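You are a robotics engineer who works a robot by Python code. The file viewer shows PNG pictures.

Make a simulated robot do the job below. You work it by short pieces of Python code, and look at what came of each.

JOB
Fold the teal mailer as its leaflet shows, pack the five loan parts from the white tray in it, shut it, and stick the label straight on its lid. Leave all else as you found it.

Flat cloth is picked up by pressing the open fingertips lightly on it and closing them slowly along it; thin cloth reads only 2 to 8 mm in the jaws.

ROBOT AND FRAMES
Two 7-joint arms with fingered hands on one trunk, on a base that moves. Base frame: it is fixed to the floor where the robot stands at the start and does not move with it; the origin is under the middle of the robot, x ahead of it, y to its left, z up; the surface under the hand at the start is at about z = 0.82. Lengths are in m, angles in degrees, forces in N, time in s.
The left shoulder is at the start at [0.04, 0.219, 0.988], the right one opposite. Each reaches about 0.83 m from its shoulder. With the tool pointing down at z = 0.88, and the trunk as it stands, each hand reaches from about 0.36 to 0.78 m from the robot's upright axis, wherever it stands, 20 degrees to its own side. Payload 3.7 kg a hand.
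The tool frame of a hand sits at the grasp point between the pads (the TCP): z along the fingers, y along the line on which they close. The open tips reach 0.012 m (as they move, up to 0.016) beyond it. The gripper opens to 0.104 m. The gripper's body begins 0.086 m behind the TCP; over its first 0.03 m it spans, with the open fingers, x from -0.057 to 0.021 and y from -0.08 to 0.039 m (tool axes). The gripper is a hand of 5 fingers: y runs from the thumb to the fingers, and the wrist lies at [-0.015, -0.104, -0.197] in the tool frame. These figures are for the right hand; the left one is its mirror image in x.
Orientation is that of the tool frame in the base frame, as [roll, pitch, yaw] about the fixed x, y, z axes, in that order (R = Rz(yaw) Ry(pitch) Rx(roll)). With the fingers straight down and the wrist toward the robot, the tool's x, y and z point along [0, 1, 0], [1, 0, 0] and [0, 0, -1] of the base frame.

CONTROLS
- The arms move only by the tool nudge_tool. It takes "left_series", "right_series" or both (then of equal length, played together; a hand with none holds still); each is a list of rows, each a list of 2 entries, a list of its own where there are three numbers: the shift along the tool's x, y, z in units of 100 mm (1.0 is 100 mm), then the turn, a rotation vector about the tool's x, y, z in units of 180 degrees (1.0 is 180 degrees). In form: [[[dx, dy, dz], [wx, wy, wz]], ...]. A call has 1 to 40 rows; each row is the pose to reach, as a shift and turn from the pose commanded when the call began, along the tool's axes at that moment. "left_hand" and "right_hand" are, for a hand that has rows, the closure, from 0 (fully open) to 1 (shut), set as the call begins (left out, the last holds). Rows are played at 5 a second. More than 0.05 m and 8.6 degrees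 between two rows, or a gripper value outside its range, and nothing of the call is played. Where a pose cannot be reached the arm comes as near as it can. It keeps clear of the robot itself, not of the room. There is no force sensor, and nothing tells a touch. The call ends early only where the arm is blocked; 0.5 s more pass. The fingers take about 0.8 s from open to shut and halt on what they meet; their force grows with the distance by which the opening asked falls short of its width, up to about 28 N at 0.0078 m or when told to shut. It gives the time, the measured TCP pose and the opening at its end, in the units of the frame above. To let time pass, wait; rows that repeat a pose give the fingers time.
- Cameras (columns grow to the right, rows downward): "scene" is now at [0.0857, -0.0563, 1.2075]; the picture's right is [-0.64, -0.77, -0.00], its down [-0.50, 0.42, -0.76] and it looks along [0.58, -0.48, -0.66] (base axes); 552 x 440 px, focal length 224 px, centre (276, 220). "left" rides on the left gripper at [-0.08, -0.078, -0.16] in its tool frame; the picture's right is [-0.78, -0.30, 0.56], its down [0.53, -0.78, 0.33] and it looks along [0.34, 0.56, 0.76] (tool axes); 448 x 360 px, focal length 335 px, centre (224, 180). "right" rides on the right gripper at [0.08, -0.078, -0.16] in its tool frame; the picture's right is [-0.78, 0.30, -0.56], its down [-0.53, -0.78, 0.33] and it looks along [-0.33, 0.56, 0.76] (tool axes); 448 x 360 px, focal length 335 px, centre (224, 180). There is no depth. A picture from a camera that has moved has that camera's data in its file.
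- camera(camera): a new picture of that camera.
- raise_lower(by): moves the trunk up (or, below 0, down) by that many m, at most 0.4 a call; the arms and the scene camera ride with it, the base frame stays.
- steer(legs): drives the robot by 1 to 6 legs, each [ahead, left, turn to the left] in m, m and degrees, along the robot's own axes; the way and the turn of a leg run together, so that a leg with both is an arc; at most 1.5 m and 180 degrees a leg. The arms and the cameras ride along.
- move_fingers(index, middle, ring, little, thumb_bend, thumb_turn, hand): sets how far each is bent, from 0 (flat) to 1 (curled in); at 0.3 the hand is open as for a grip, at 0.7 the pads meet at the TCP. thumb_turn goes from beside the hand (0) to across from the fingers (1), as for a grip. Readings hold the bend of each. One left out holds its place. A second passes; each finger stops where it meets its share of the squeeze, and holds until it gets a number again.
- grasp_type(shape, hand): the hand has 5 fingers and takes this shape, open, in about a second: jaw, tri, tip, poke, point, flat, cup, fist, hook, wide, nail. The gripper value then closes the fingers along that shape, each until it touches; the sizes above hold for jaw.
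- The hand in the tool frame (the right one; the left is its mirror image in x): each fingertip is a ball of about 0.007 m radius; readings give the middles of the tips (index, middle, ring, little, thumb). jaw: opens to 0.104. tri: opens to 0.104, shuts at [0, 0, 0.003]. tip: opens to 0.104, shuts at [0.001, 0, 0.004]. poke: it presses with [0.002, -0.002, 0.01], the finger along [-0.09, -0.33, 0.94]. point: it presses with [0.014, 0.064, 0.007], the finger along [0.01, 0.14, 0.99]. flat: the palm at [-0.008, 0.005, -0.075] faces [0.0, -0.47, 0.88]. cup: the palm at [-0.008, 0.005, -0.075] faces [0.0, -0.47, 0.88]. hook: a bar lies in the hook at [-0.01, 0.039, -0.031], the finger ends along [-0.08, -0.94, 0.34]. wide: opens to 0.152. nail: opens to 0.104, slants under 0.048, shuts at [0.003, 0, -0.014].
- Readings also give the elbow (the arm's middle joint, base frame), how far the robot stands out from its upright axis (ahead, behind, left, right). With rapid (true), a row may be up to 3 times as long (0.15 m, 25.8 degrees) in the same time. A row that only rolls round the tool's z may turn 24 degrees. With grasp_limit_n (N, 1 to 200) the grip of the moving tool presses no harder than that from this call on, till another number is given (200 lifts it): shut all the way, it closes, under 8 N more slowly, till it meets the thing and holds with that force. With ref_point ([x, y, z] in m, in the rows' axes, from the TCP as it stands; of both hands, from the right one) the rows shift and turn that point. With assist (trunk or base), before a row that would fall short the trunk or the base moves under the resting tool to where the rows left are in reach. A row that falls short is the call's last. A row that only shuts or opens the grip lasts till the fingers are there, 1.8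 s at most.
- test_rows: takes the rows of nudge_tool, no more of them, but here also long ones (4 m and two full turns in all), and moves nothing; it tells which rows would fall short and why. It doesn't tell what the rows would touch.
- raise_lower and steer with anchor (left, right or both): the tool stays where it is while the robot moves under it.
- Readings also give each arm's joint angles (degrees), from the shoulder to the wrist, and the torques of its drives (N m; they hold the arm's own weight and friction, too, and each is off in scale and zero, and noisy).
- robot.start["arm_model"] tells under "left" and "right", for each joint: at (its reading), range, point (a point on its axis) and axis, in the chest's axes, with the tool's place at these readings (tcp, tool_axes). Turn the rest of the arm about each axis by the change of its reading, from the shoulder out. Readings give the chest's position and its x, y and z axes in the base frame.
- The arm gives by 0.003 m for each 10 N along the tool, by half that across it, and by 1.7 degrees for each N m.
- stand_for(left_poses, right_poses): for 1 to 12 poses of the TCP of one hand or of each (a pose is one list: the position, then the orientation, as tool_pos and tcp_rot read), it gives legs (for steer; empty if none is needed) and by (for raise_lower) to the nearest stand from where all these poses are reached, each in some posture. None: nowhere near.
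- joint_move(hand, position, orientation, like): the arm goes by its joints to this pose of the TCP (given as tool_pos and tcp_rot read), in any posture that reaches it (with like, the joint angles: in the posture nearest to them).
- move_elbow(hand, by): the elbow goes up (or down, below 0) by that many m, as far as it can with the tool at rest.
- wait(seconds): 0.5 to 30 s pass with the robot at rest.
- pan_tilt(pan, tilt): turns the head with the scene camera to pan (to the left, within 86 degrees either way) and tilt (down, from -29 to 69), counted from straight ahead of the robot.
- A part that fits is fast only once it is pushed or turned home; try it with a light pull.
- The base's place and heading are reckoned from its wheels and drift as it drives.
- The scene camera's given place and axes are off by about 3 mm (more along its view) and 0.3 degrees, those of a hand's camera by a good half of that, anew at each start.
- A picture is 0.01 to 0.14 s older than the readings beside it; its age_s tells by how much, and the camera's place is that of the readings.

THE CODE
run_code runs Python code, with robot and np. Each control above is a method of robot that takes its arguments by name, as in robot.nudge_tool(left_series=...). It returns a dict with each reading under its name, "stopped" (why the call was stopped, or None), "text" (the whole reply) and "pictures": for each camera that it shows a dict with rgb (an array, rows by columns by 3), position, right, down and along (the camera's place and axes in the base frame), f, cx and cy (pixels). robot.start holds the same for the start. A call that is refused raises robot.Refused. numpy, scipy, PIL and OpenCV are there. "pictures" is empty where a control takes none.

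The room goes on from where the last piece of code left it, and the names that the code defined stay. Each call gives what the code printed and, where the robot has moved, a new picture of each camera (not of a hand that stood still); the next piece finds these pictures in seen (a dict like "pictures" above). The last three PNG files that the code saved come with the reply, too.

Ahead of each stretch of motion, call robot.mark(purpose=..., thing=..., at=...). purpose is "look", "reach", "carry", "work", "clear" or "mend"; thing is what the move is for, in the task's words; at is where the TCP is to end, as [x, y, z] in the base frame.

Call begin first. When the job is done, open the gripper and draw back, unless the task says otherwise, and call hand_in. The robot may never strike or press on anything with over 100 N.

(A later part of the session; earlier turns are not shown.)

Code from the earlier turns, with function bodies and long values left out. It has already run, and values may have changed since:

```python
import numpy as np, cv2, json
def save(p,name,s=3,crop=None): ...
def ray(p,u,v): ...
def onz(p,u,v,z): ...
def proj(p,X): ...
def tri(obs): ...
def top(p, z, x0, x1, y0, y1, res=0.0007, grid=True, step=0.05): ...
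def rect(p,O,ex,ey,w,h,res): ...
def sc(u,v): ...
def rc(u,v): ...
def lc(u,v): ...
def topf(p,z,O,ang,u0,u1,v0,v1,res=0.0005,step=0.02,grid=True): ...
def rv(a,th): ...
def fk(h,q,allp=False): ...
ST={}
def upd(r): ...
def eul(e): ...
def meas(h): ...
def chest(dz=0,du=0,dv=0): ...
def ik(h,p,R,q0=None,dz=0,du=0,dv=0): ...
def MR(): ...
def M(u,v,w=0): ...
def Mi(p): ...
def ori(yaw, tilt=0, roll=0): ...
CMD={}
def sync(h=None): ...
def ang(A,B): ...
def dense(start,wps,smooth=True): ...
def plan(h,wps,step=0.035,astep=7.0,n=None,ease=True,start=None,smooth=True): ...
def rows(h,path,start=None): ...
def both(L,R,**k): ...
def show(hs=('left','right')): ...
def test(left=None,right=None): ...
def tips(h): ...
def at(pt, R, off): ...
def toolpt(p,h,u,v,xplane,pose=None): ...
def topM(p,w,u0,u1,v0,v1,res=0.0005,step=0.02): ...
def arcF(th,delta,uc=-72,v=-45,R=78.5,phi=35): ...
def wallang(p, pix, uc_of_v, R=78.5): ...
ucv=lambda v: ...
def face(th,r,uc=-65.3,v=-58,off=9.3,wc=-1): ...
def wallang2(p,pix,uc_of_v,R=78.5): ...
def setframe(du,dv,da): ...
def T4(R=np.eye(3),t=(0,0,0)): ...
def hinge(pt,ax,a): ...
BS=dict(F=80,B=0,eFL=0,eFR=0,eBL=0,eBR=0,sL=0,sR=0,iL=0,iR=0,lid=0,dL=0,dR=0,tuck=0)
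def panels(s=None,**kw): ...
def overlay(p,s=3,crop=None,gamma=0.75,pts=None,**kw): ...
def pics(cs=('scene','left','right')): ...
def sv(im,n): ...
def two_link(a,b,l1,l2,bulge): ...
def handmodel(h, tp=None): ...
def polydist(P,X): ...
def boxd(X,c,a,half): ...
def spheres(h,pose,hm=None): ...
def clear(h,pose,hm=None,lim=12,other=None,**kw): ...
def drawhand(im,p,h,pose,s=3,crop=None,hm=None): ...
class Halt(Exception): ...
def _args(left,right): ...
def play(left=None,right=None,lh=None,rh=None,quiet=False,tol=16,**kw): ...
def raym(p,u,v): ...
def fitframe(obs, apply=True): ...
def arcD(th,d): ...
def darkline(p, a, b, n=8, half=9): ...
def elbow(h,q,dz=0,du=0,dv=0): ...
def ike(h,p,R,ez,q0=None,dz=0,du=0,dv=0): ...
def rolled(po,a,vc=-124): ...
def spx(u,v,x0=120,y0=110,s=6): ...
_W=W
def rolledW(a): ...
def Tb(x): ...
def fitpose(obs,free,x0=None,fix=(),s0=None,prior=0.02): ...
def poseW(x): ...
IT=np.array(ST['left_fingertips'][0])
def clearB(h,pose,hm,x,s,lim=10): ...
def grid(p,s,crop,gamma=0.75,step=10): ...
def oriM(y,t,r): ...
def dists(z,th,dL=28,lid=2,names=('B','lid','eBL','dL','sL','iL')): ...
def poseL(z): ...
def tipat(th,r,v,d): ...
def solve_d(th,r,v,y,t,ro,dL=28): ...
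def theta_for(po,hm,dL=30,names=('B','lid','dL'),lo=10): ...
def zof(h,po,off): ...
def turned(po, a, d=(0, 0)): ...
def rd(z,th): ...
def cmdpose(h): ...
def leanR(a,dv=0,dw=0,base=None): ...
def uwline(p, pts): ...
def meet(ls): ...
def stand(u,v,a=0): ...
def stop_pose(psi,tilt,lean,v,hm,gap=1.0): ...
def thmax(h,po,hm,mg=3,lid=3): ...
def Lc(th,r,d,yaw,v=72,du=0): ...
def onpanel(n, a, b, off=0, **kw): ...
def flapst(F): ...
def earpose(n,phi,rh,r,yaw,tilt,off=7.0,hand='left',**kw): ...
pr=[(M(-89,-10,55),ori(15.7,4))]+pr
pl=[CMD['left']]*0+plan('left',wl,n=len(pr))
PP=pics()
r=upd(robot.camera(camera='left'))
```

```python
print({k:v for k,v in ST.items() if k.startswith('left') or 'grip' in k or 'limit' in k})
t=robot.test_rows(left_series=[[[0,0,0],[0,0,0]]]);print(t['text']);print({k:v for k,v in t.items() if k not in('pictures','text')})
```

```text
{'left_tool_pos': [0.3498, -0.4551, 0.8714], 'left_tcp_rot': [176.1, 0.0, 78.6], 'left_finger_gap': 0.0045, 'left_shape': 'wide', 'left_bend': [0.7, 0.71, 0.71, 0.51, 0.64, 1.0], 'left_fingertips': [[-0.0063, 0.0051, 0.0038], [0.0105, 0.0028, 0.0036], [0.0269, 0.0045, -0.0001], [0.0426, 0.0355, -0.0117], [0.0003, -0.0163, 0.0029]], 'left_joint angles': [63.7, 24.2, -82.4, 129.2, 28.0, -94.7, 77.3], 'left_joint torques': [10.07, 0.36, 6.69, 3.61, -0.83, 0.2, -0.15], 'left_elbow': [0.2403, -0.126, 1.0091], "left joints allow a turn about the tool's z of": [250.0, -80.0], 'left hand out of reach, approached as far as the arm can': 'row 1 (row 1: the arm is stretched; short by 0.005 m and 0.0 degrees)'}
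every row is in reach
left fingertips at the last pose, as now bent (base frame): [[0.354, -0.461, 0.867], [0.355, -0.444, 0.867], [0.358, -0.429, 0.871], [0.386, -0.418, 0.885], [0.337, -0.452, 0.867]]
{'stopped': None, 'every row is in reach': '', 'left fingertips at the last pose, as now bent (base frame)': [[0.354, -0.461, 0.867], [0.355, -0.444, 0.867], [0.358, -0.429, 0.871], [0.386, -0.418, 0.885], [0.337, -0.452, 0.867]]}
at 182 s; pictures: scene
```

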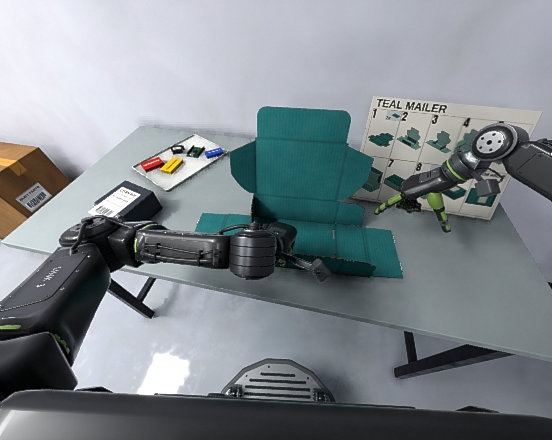

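```python
play(left=[CMD['left']],lh=1.0,grasp_limit_n=200)
print(ST['left_bend'],tips('left').round(1))
play(left=[(M(-86,12,47),ori(-13,4)),(M(-85,12,44),ori(-13,4))])
print(ST['left_bend'],tips('left').round(1));print(ST['right_bend'],ST['right_fingertips'])
PP=pics()
sv(overlay(PP['scene'],4,(170,90,420,310),F=86),'a.png');sv(overlay(PP['left'],2,F=86),'b.png');sv(overlay(PP['right'],2,F=86),'c.png')
```

```text
left M [-84.9  12.7  51.4] err [1.1 0.7 1.4] aerr 0.2 gap 0.0 q [63.7, 24.2, -82.4, 129.2, 27.9, -94.7, 77.3] tq [9.7, 0.7, 6.59, 3.98, -0.73, 0.32, -0.19]
[0.7, 0.72, 0.72, 0.72, 0.67, 1.0] [[-81.7   6.5  47.3]
 [-80.9  25.   48.4]
 [-79.   39.3  51.1]
 [-74.6  53.6  64.1]
 [-93.5  14.2  48.9]]
left M [-83.3  14.   50.1] err [1.7 2.  6.1] aerr 0.4 gap 0.0 q [63.4, 24.1, -82.5, 128.7, 27.4, -94.3, 77.2] tq [7.8, 0.28, 4.38, 1.71, -0.03, 0.3, -0.21]
[0.71, 0.72, 0.72, 0.72, 0.67, 1.0] [[-80.1   7.7  46. ]
 [-79.3  26.2  47.1]
 [-77.5  40.6  49.8]
 [-73.1  54.9  62.8]
 [-92.   15.4  47.6]]
[0.0, 0.99, 0.98, 0.85, 0.23, 0.77] [[0.0108, 0.0962, -0.0255], [-0.0099, -0.0081, -0.0573], [-0.0237, -0.0141, -0.059], [-0.031, -0.0189, -0.0349], [0.0345, -0.0705, -0.0066]]
at 184 s; pictures: scene, right, a.png, b.png, c.png
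```

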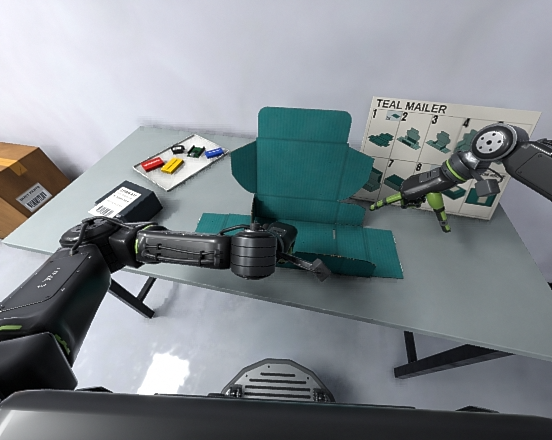

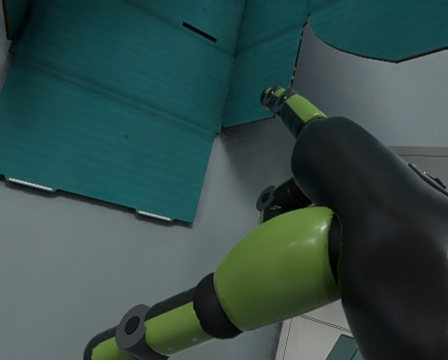

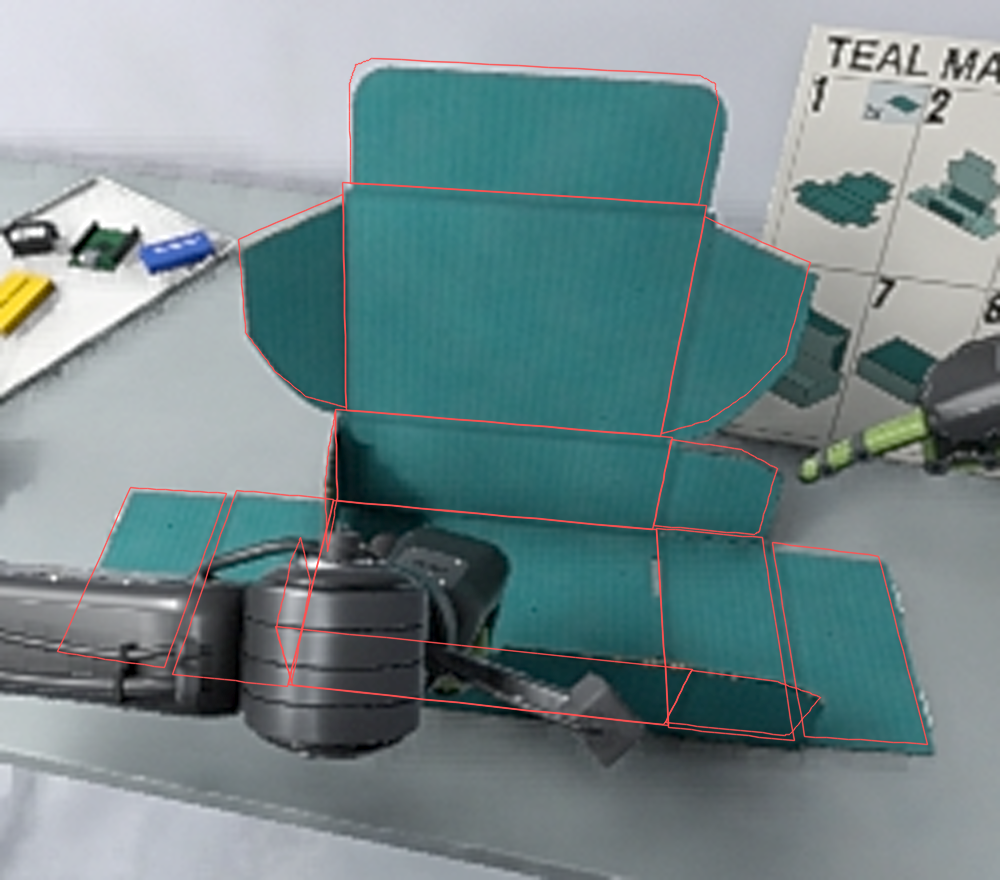

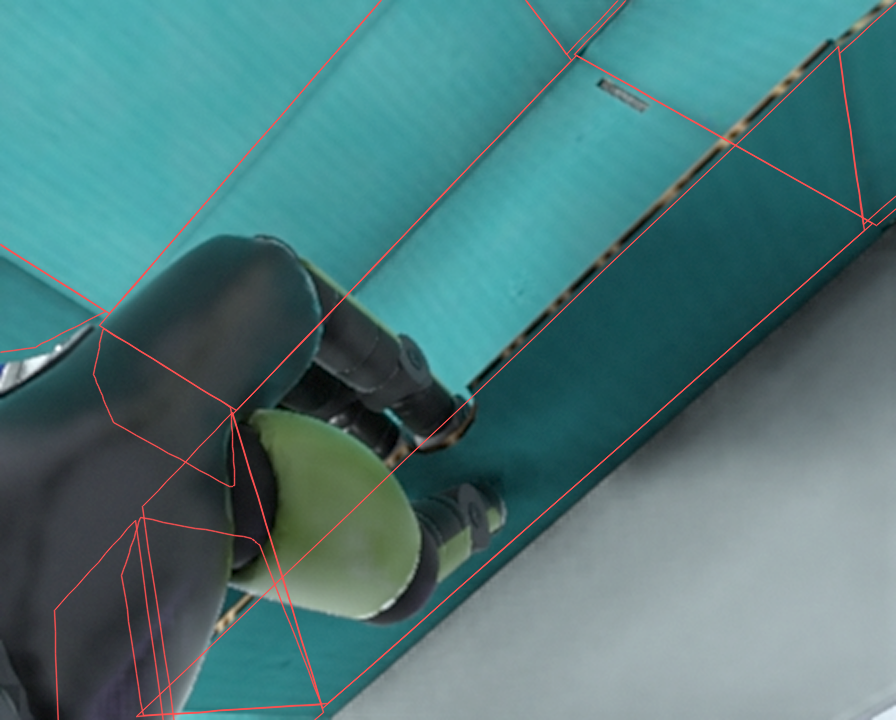

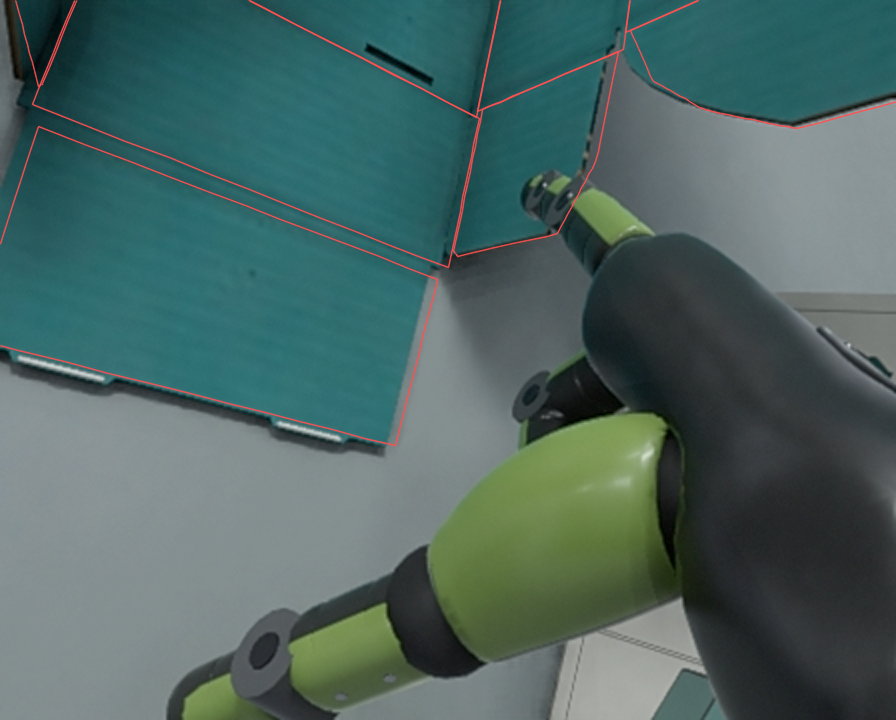

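```python
S,L_,R_c=PP['scene'],PP['left'],PP['right']
obs=[(R_c,222.5,135,'sR',1),(R_c,8.5,52,'sR',2),(R_c,274,117,'eBR',3),(R_c,306,28,'B',2),(R_c,398,63,'dR',3),(L_,416,21,'F',2),(L_,300,236.5,'F',(0,3)),(L_,286.5,28.5,'B',3),(L_,117,98,'B',(1,2)),(S,170+932/4,90+753/4,'iR',2),(S,170+128/4,90+489/4,'iL',1)]
xB,sB=fitpose(obs,['F','B'],x0=[0,0,0,0,0,0],fix=(2,3,4))
setframe(xB[0],xB[1],xB[5]);BS.update({k:float(sB[k]) for k in('F','B')})
RT=np.array(IT)*[-1,1,1]
def poseR(z): return at(M(*z[:3]),ori(*z[3:6]),RT)
hmIR=handmodel('right');hmPL=handmodel('left');OL=spheres('left',meas('left'),hmPL)
print(zof('right',CMD['right'],RT).round(0),zof('left',CMD['left'],[0,0,0]).round(1))
a=plan('right',[poseR(np.array(z,float)) for z in[(104,-222,58,82,-14,0),(110,-205,36,86,-14,0),(108,-182,32,88,-14,0)]],step=0.03,ease=False)
EB=[(3,32,60,88,-14),(20,32,60,85,-18),(45,31,60,75,-22),(70,30,60,64,-24),(95,28,60,54,-24),(115,28,60,47,-24),(131,28,60,42,-24)]
b=plan('right',[earpose('eBR',*e,hand='right') for e in EB],start=a[-1],step=0.021,astep=6.5)
c=[earpose('eBR',*e,hand='right') for e in[(116,30,60,45,-24),(98,32,60,49,-24),(82,36,60,52,-24),(68,42,60,54,-24)]]
q=None
for po in a:
    q,e1,_=ik('right',*po,q);print(zof('right',po,RT)[:4].round(0),round(e1),q[3].round(0),clear('right',po,hmIR,lim=14,other=OL))
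for e in EB:
    po=earpose('eBR',*e,hand='right');q,e1,_=ik('right',*po,q);print(e[0],round(e1),q.round(0),elbow('right',q)[2].round(2),clear('right',po,hmIR,lim=20,other=OL,eBR=e[0]))
EF=[(-13,36,60,50,-24),(15,35,60,50,-24),(50,33,60,50,-24),(80,32,60,50,-24),(105,32,60,54,-26),(132,32,60,60,-28)]
for e in EF:
    po=earpose('eFR',*e,hand='right');q,e1,_=ik('right',*po,q);print(e[0],round(e1),q.round(0),elbow('right',q)[2].round(2),clear('right',po,hmIR,lim=25,other=OL,eFR=e[0],eBR=90))
test(right=a+b+c)
```

```text
pose [-3.3 -1.2  0.   0.   0.  -0. ] {'F': 90.1, 'B': 72.5} rms 2.3 [-2. -1.  1. -1.  1. -0.  2. -4. -3.  2.  1. -2. -1.  2.  1.  7. -0. -1.
  1.  0.]
[  74. -205.   86.   74.  -14.   -0.] [-81.7  13.2  44.  -13.    4.    0. ]
[  92. -219.   74.   78.] 0 74.0 
[ 104. -222.   58.   82.] 0 65.0 
[ 110. -208.   37.   86.] 0 60.0 idx-eBR 10
[ 108. -182.   32.   88.] 0 60.0 idx-eBR 0
3 0 [ 79.  48. -84.  65. 106. -76. -69.] 1.1 idx-eBR -8
20 0 [ 81.  52. -85.  75. 101. -76. -59.] 1.1 idx-eBR -6
45 0 [ 82.  56. -87.  90.  95. -75. -38.] 1.11 idx-eBR -4
70 0 [ 84.  58. -88. 101.  90. -75. -16.] 1.12 idx-eBR -2
95 0 [ 84.  57. -88. 108.  85. -75.   2.] 1.12 idx-eBR -1
115 0 [ 84.  54. -88. 110.  82. -75.  15.] 1.12 idx-eBR -1
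131 0 [ 84.  51. -89. 110.  80. -76.  23.] 1.11 th-eFR 13, idx-eBR -1
-13 0 [ 81.  81. -91. 138.  79. -72.  12.] 1.13 idx-eFR -3
15 0 [ 81.  78. -91. 132.  81. -72.   9.] 1.13 idx-eFR -3
50 0 [ 82.  72. -90. 125.  81. -72.   9.] 1.12 idx-eFR -1
80 0 [ 82.  65. -90. 122.  80. -73.  13.] 1.12 idx-eFR -1, idx-sR 24
105 0 [ 83.  59. -90. 119.  82. -75.  12.] 1.12 idx-base 24, idx-eFR -0, idx-eBR 24
132 0 [ 84.  53. -91. 118.  83. -78.  10.] 1.12 idx-base 24, idx-eFR 0
every row is in reach
right fingertips at the last pose, as now bent (base frame): [[0.48, -0.616, 0.878], [0.451, -0.696, 0.949], [0.461, -0.706, 0.954], [0.458, -0.723, 0.934], [0.37, -0.734, 0.929]]
at 184 s; pictures: scene
```

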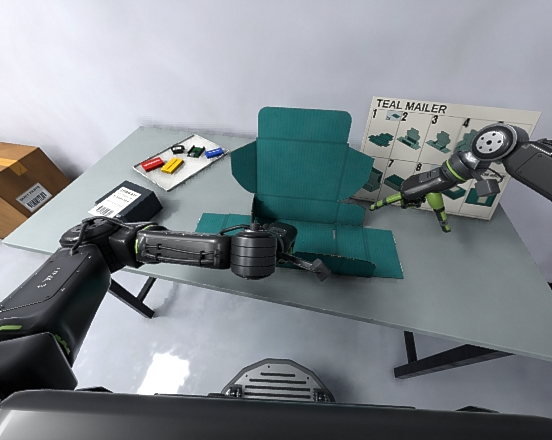

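```python
zl=zof('left',CMD['left'],[0,0,0])
robot.mark(purpose='work',thing='rear right corner flap of the teal mailer (fold in)',at=b[-1][0].round(3).tolist())
play(right=a+b+[b[-1]]*5+c,left=[(M(zl[0]-2.5,zl[1],zl[2]),CMD['left'][1])])
PPa=pics()
Z=[(-15,-195,50,52,-24,0),(-75,-216,42,50,-24,0),(-106,-200,38,50,-24,0)]
a2=plan('right',[poseR(np.array(z,float)) for z in Z]+[earpose('eFR',*EF[0],hand='right',F=87)],step=0.034,ease=False)
b2=plan('right',[earpose('eFR',*e,hand='right',F=87) for e in EF[1:]],start=a2[-1],step=0.021)
c2=[earpose('eFR',*e,hand='right',F=87) for e in[(118,33,60,57,-27),(100,36,60,53,-25),(84,42,60,52,-24),(72,52,60,54,-22)]]
sv(overlay(PPa['scene'],5,(220,130,420,300),eBR=90),'a.png');sv(overlay(PPa['left'],2,eBR=90,F=87),'b.png');sv(overlay(PPa['right'],2,eBR=90,F=87),'c.png')
```

```text
left M [-80.5  15.3  50.1] err [3.7 2.1 6.1] aerr 0.6 gap 0.0 q [63.5, 24.1, -83.0, 128.9, 27.0, -94.4, 77.8] tq [6.86, 0.31, 3.65, 2.79, 0.5, 0.32, -0.24]
right M [  -5.8 -235.8   75.6] err [-1.7  0.5  2.1] aerr 0.4 gap 0.1574 q [86.0, 59.4, -88.5, 105.6, 88.1, -75.4, -2.7] tq [13.14, -0.32, 6.96, 0.2, -0.08, 0.3, 0.07]
at 189 s; pictures: scene, right, a.png, b.png, c.png
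```

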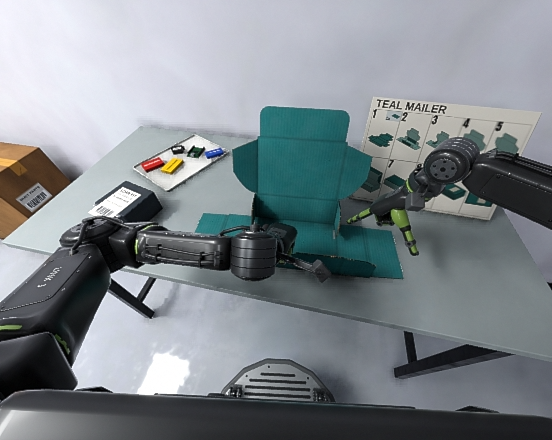

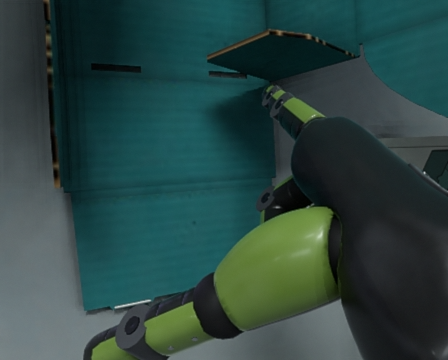

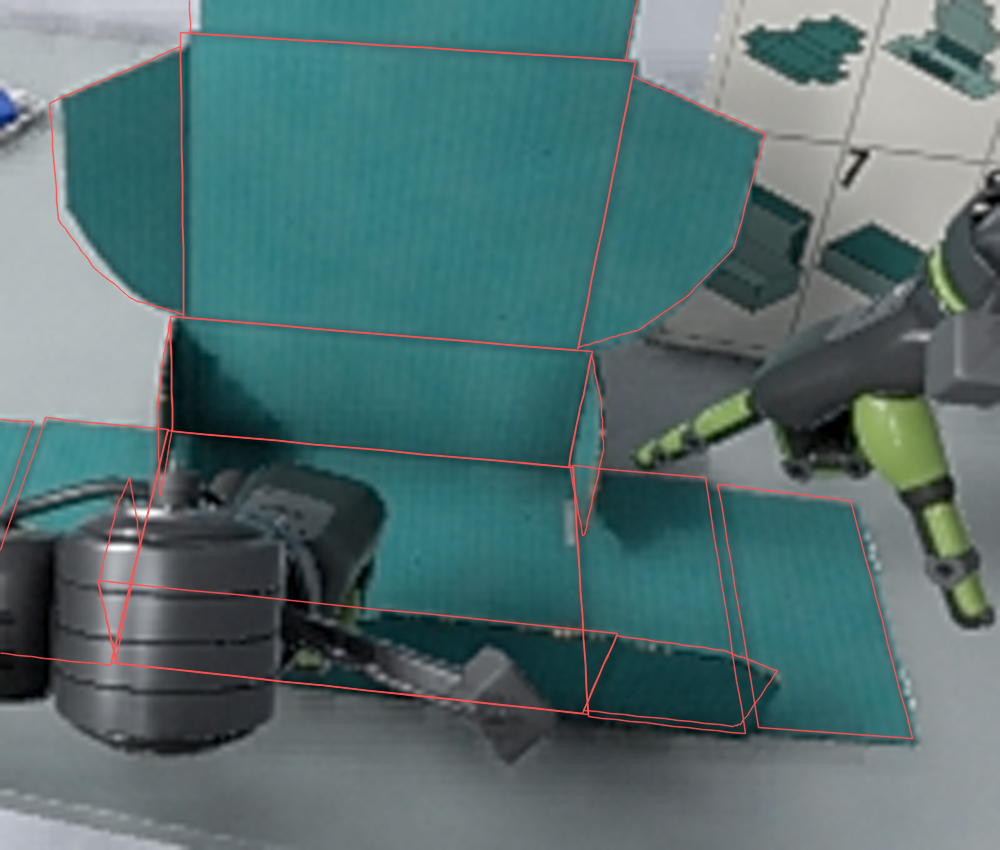

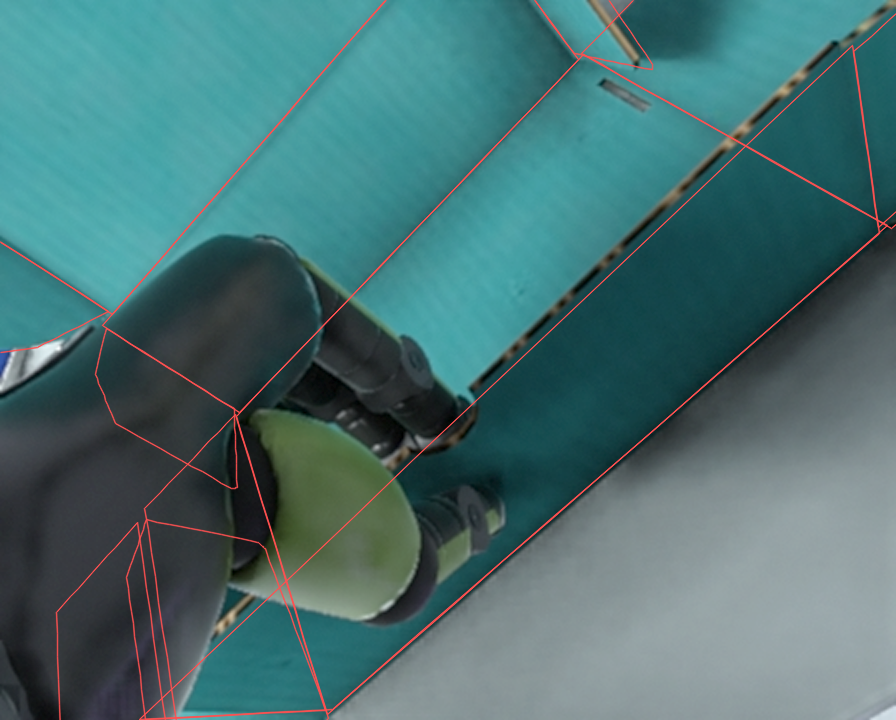

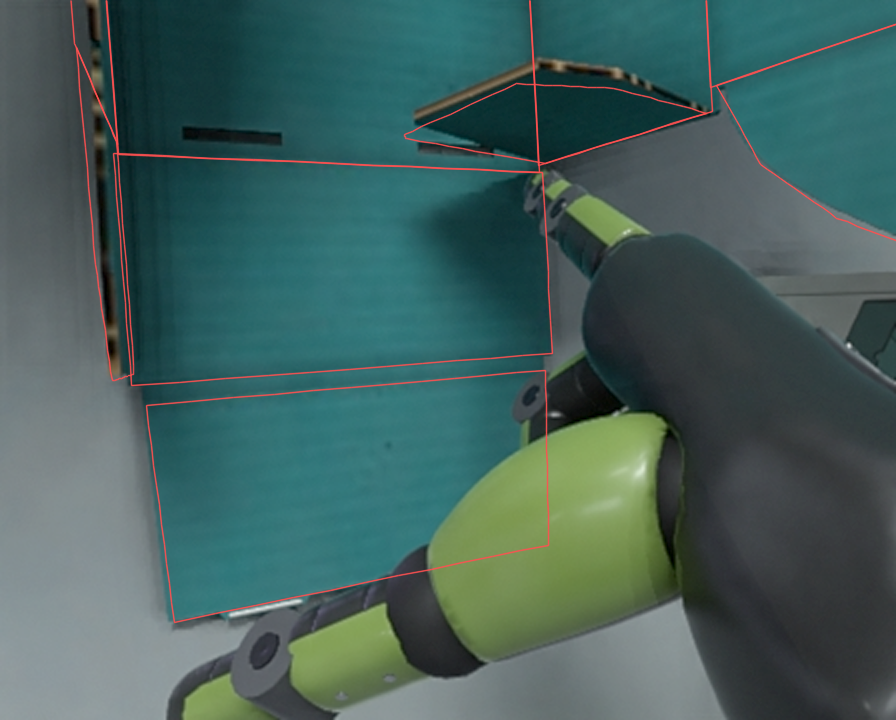

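```python
BS.update(eBR=94,F=87)
zl=zof('left',CMD['left'],[0,0,0])
robot.mark(purpose='work',thing='front right corner flap of the teal mailer (fold in)',at=b2[-1][0].round(3).tolist())
play(right=a2+b2+[b2[-1]]*5+c2,left=[(M(zl[0]-3,zl[1],zl[2]),CMD['left'][1])])
PP=pics()
sv(overlay(PP['scene'],5,(220,130,420,300),eFR=90),'a.png');sv(overlay(PP['left'],2,eFR=90),'b.png');sv(overlay(PP['right'],2,eFR=90),'c.png')
```

```text
left M [-83.1  14.9  48.8] err [4.1 1.7 4.8] aerr 0.7 gap 0.0 q [62.8, 24.2, -83.6, 129.1, 26.1, -94.3, 78.1] tq [6.7, 1.39, 3.61, 2.94, 0.51, 0.12, -0.34]
right M [ -77.  -232.1   68.8] err [ 0.4  0.8 -0.1] aerr 0.0 gap 0.1548 q [82.1, 68.5, -87.1, 123.2, 83.6, -72.8, 5.7] tq [9.72, 0.25, 6.47, -0.09, -0.06, 0.36, 0.06]
at 194 s; pictures: scene, right, left, a.png, b.png, c.png
```

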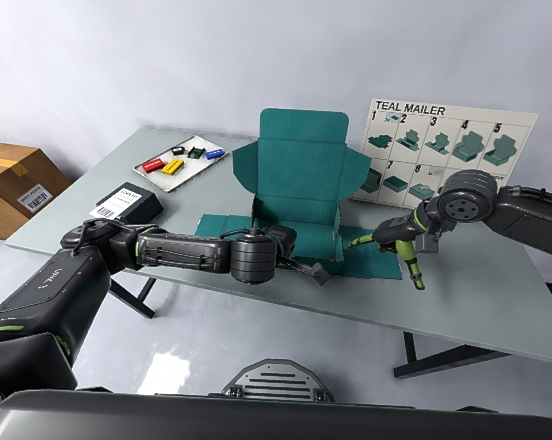

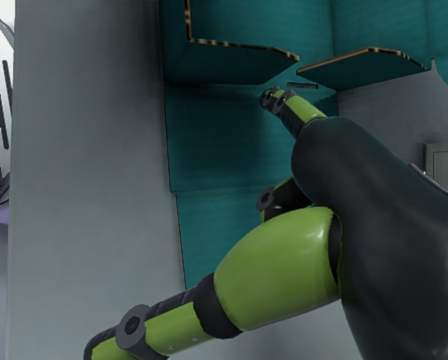

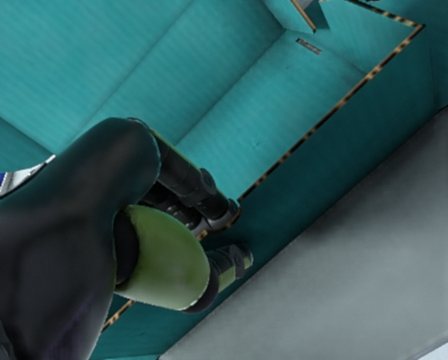

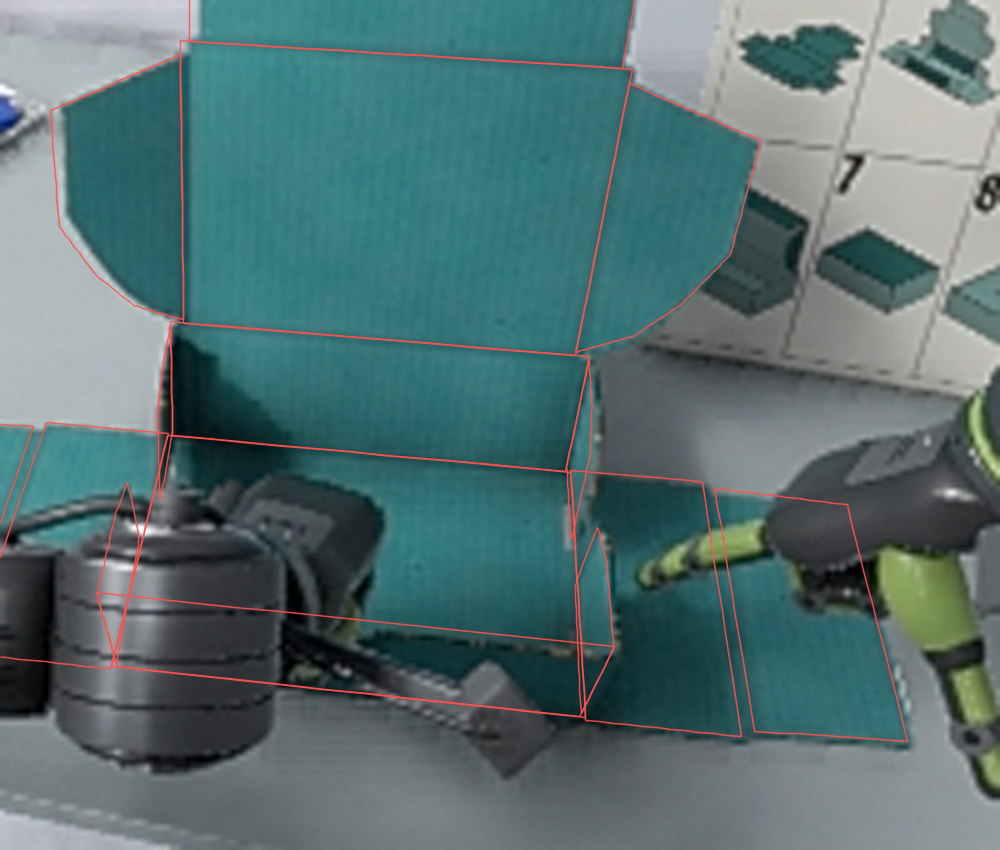

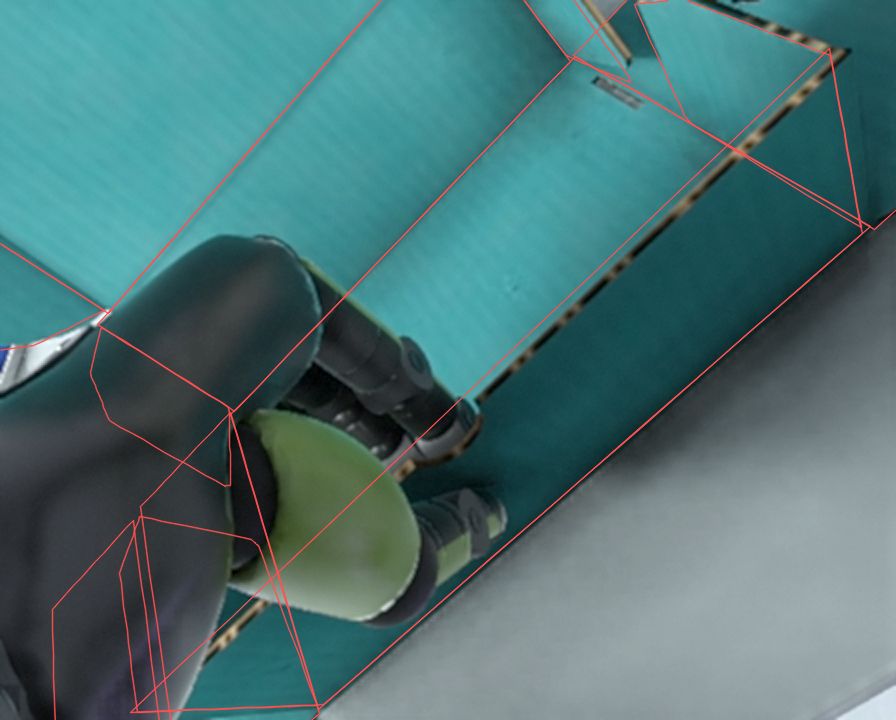

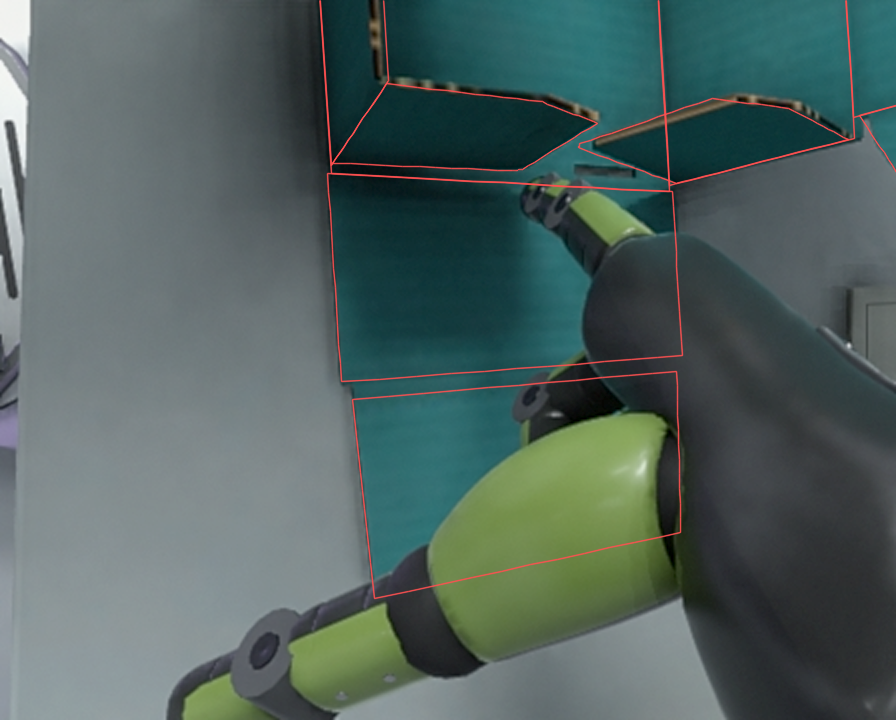

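```python
BS.update(eFR=91,eBR=94,F=85,B=70.5)
zl=zof('left',CMD['left'],[0,0,0]);print(zl.round(1),zof('right',CMD['right'],RT).round(0))
L0=(M(-84,zl[1],49.5),ori(-13,4));Lpress=(M(-85,zl[1],44),ori(-13,4))
Z=[(-18,-215,70,72,-14,0),(-12,-300,60,86,-7,0),(-10,-318,30,90,-5,0),(-10,-312,12,90,-5,0)]
pr=plan('right',[poseR(np.array(z,float)) for z in Z],step=0.034)
n=len(pr);pl=[CMD['left']]*(n-6)+[L0]+[rolled(L0,-a,124) for a in(1,3,5,7,8)]
ql=qr=None
for a,b in zip(pl,pr):
    ql,e1,_=ik('left',*a,ql);qr,e2,_=ik('right',*b,qr)
    print(Mi(a[0]).round(0),round(e1),ql.round(0),zof('right',b,RT)[:4].round(0),round(e2),qr.round(0),clear('right',b,hmIR,lim=10))
test(left=pl,right=pr)
```

```text
[-87.2  13.2  44.  -13.    4.    0. ] [ -29. -146.   56.   54.  -22.    0.]
[-87.  13.  44.] 0 [ 62.  24. -84. 129.  26. -94.  78.] [ -25. -161.   60.   58.] 0 [ 81.  72. -87. 120.  87. -70.  -5.] 
[-87.  13.  44.] 0 [ 62.  24. -84. 129.  26. -94.  78.] [ -22. -180.   63.   63.] 0 [ 81.  74. -86. 116.  92. -68. -18.] 
[-87.  13.  44.] 0 [ 62.  24. -84. 129.  26. -94.  78.] [ -19. -201.   68.   69.] 0 [ 80.  76. -85. 111.  97. -68. -32.] 
[-84.  13.  49.] 0 [ 63.  24. -83. 129.  27. -94.  78.] [ -17. -226.   71.   74.] 0 [ 79.  78. -84. 105. 103. -68. -46.] 
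[-84.  14.  51.] 0 [ 63.  24. -83. 129.  27. -93.  78.] [ -14. -256.   70.   78.] 0 [ 78.  78. -84.  97. 109. -70. -60.] 
[-84.  16.  55.] 0 [ 62.  26. -82. 130.  27. -92.  78.] [ -12. -285.   65.   83.] 0 [ 76.  77. -84.  89. 114. -73. -73.] 
[-84.  18.  59.] 0 [ 62.  28. -81. 131.  27. -90.  78.] [ -11. -305.   56.   87.] 0 [ 74.  76. -83.  81. 118. -75. -83.] 
[-84.  20.  63.] 0 [ 62.  29. -80. 132.  28. -88.  79.] [  -9. -317.   34.   90.] 0 [ 71.  73. -84.  74. 121. -76. -91.] 
[-84.  21.  64.] 0 [ 61.  30. -80. 132.  28. -87.  79.] [ -10. -312.   12.   90.] 0 [ 69.  71. -85.  73. 121. -73. -93.] idx-table 6, th-table 0
every row is in reach
left fingertips at the last pose, as now bent (base frame): [[0.351, -0.454, 0.882], [0.351, -0.436, 0.881], [0.354, -0.42, 0.882], [0.358, -0.404, 0.892], [0.339, -0.445, 0.882]]
right fingertips at the last pose, as now bent (base frame): [[0.431, -0.779, 0.832], [0.454, -0.878, 0.874], [0.47, -0.879, 0.879], [0.481, -0.88, 0.884], [0.411, -0.947, 0.829]]
at 194 s; pictures: scene
```

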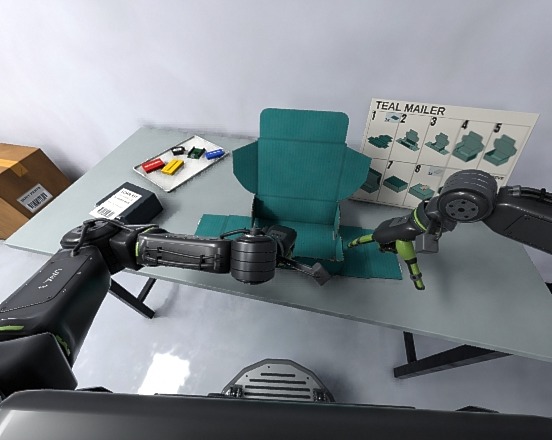

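```python
Z=[(-18,-215,70,72,-14,0),(-12,-300,60,86,-9,0),(-10,-316,30,90,-8,0),(-10,-308,12,90,-8,0)]
pr=plan('right',[poseR(np.array(z,float)) for z in Z],step=0.034)
n=len(pr);pl=[CMD['left']]*(n-6)+[L0]+[rolled(L0,-a,124) for a in(1,3,5,7,8.5)]
print(clear('right',pr[-1],hmIR,lim=12))
robot.mark(purpose='reach',thing='right side wall of the teal mailer (get under its edge)',at=pr[-1][0].round(3).tolist())
play(left=pl,right=pr)
PP=pics();print(tips('right').round(0))
xR=np.array([0,1.4,18.3,-8.5,0,0]);W=poseW(xR)
sv(overlay(PP['scene'],4,(170,90,470,310),sL=8.5),'a.png');sv(overlay(PP['left'],2),'b.png');sv(overlay(PP['right'],2),'c.png');W=_W
```

```text
idx-table 6, th-table 9
left M [-82.   23.7  66.1] err [2.  2.  0.8] aerr 0.1 gap 0.0 q [61.1, 31.4, -78.4, 133.2, 28.3, -86.4, 78.5] tq [10.05, 0.54, 6.83, 3.6, -0.81, 0.37, -0.08]
right M [   2.2 -407.9    1.7] err [ 0.1 -1.5  1.2] aerr 0.3 gap 0.1549 q [73.2, 72.1, -87.8, 77.0, 118.0, -72.6, -88.4] tq [11.18, 3.34, 6.8, 0.14, 0.42, 0.14, 0.08]
[[  -9. -308.   13.]
 [  12. -406.   59.]
 [  27. -408.   66.]
 [  39. -408.   70.]
 [ -32. -477.   18.]]
at 197 s; pictures: scene, right, left, a.png, b.png, c.png
```

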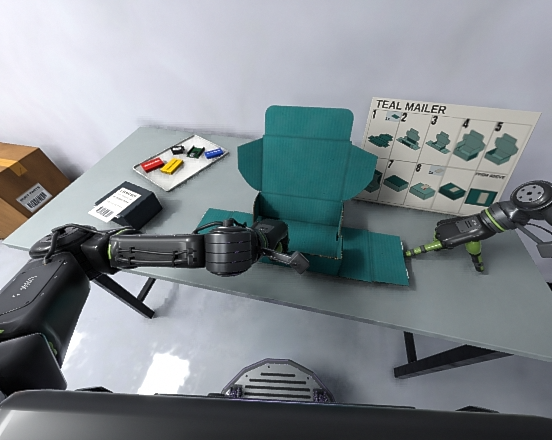

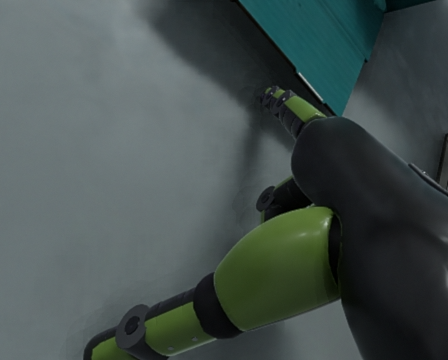

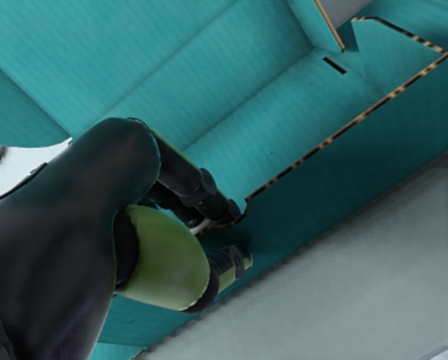

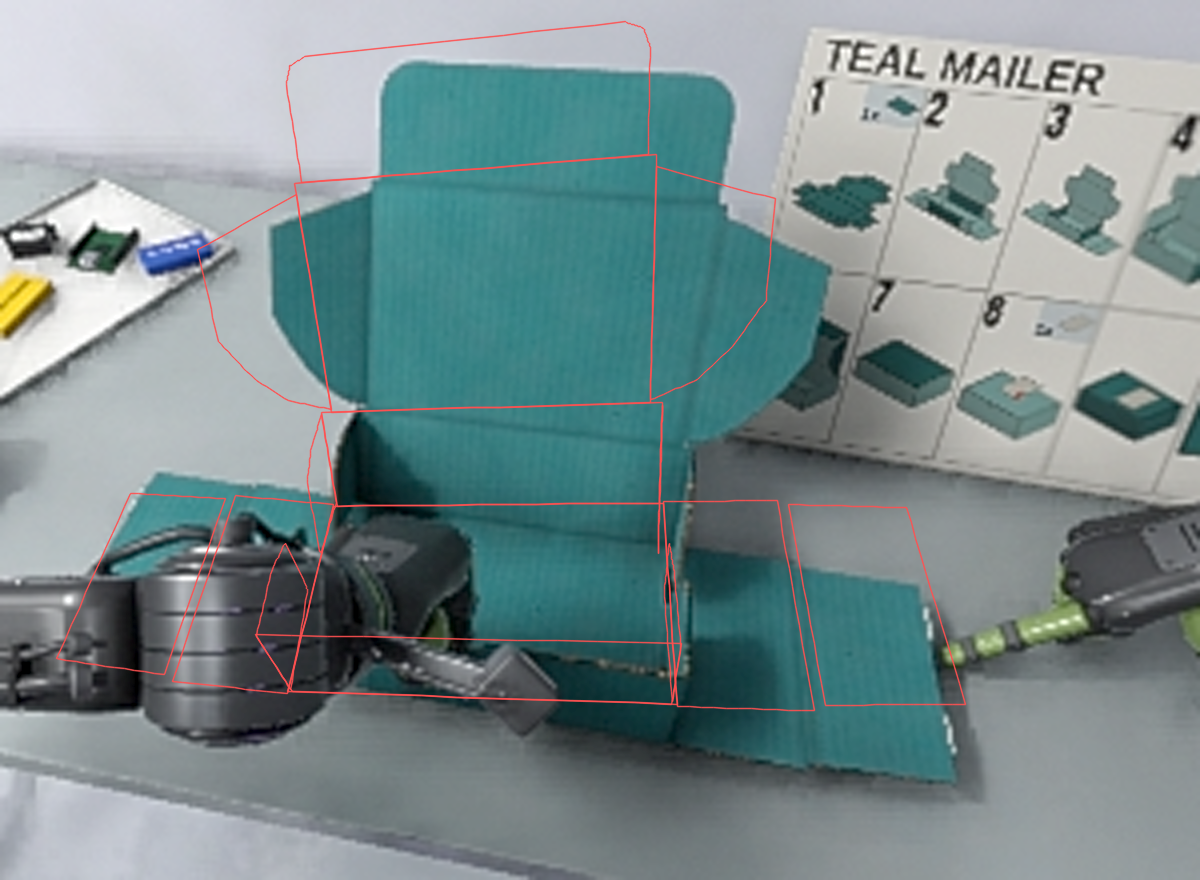

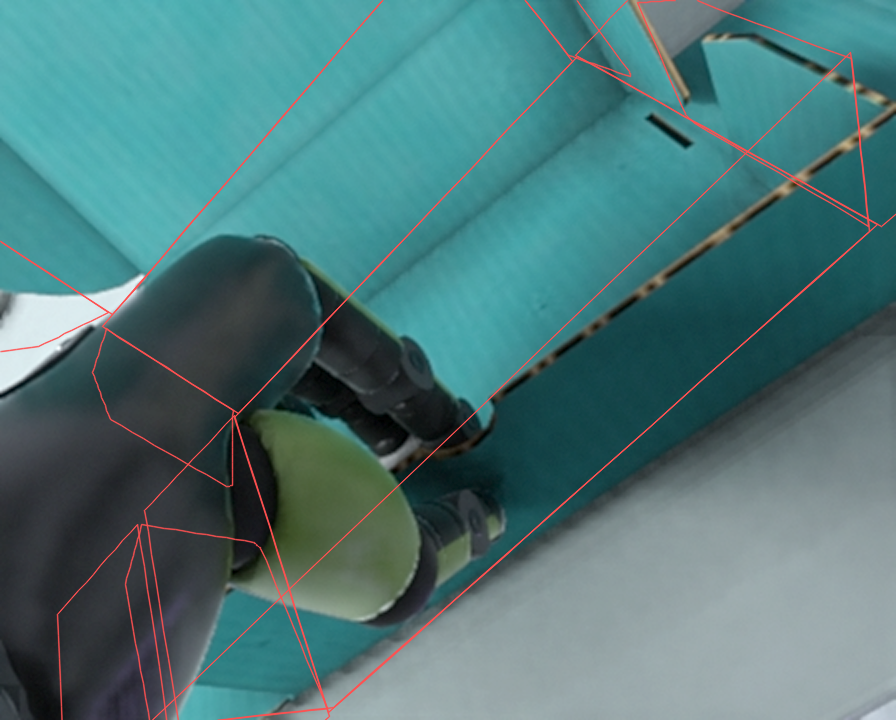

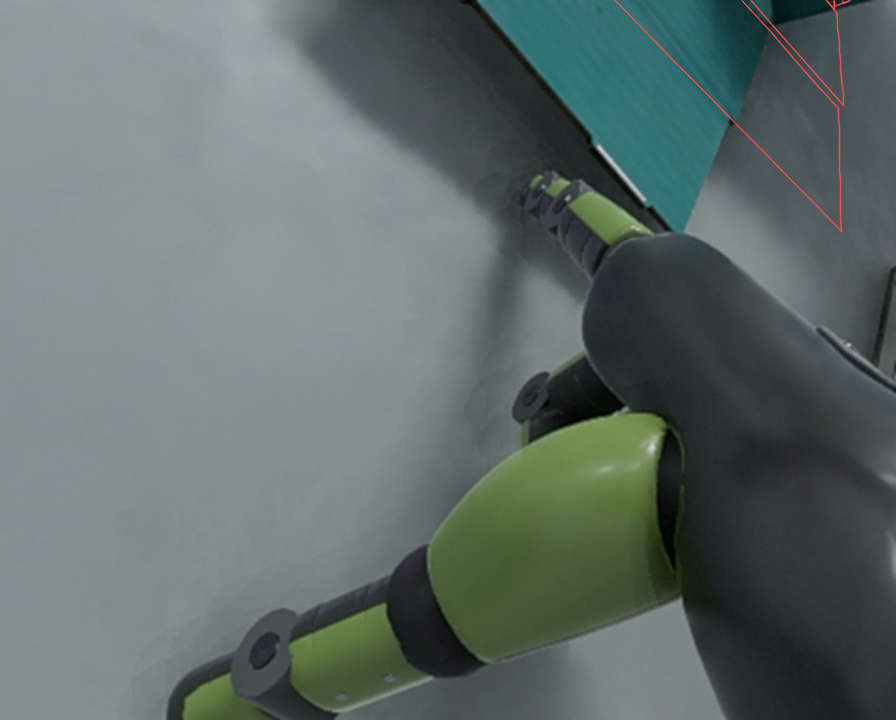

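```python
S,L_,R_c=PP['scene'],PP['left'],PP['right']
def s4(x,y,x0=170,y0=90,s=4): return (S,x0+x/s,y0+y/s)
obs=[(*s4(955,782),'iR',2),(*s4(919,586),'iR',1),(*s4(157,473),'iL',1),(*s4(830,268),'dR',2),(*s4(270,227),'dL',2),(*s4(372,181),'lid',1),(*s4(727,204),'lid',2),(*s4(696,676),'F',2),(*s4(672,744),'F',3),
(R_c,341,116,'iR',1),(R_c,386,11,'sR',1),(R_c,250,14,'iR',(1,2)),(L_,446,53,'F',2),(L_,353,19,'eFR',3),(L_,342,51,'eBR',4),(L_,313,45,'B',3),(L_,73,137,'B',1),(L_,300,242,'F',(0,3)),(L_,440,159,'F',(0,3)),(L_,260,192,'F',(1,2))]
xB,sB=fitpose(obs,['F','B','sR','sL','eFR','eBR'],x0=[0,-10,10,-2,5,-6])
R_,t_=Tb(xB);Pn=panels(sB)
for n_ in('base','iR','iL'): print(n_,(Pn[n_]@R_.T+t_).round(0).tolist())
```

```text
pose [-7.8 -2.3 17.5 -6.  -0.  -7.7] {'F': 90.6, 'B': 69.4, 'sR': -3.9, 'sL': 2.8, 'eFR': 89.9, 'eBR': 96.0} rms 7.6 [ -0.   3.   2.  -0.   1.  -0.   1.  -7.  -5.  -1.  -5.  -3.  -2.  -6.
  -6.  -1.  -3.  -1.  -1. -13. -11.  34.  -7.   1.   1.  -1.  -1.  -2.
  -3.   3. -11. -10.   3.  -8.  -2.   2.]
base [[-72.0, 131.0, 6.0], [89.0, 109.0, 6.0], [57.0, -135.0, 32.0], [-105.0, -114.0, 32.0]]
iR [[43.0, -219.0, 35.0], [29.0, -294.0, 37.0], [-120.0, -274.0, 37.0], [-114.0, -198.0, 35.0]]
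iL [[98.0, 194.0, 1.0], [105.0, 269.0, -3.0], [-45.0, 289.0, -3.0], [-58.0, 215.0, 1.0]]
at 197 s; pictures: none, as the robot has not moved
```

```python
obs[10]=(R_c,366,61,'sR',1);obs.append((R_c,386,13,'sR',0))
xB,sB=fitpose(obs,['F','B','sR','sL','eFR','eBR'],x0=[0,-10,10,-2,5,-6])
R_,t_=Tb(xB);Pn=panels(sB)
for n_ in('base','iR','iL'): print(n_,(Pn[n_]@R_.T+t_).round(0).tolist())
W=poseW(xB);sv(overlay(PP['scene'],4,(170,90,470,310),**sB),'a.png');sv(overlay(PP['left'],2,**sB),'b.png');sv(overlay(PP['right'],2,**sB),'c.png');W=_W
```

```text
pose [-3.1 -3.6 10.8 -3.9  2.5 -6.9] {'F': 86.9, 'B': 68.9, 'sR': 0.4, 'sL': 2.3, 'eFR': 89.7, 'eBR': 94.3} rms 1.9 [-0. -0.  0. -1.  1. -0.  0. -3. -1. -1. -1. -1. -1. -2. -4. -1. -3. -2.
 -2.  1.  2. -1. -1.  2.  2.  0.  1. -0. -1.  4. -1. -3.  2. -3.  3.  3.
 -3.  3.]
base [[-69.0, 129.0, 7.0], [92.0, 110.0, 0.0], [63.0, -136.0, 17.0], [-98.0, -116.0, 24.0]]
iR [[51.0, -220.0, 24.0], [38.0, -295.0, 29.0], [-111.0, -277.0, 36.0], [-106.0, -201.0, 30.0]]
iL [[100.0, 194.0, -2.0], [106.0, 270.0, -4.0], [-44.0, 288.0, 3.0], [-57.0, 213.0, 5.0]]
at 197 s; pictures: a.png, b.png, c.png
```

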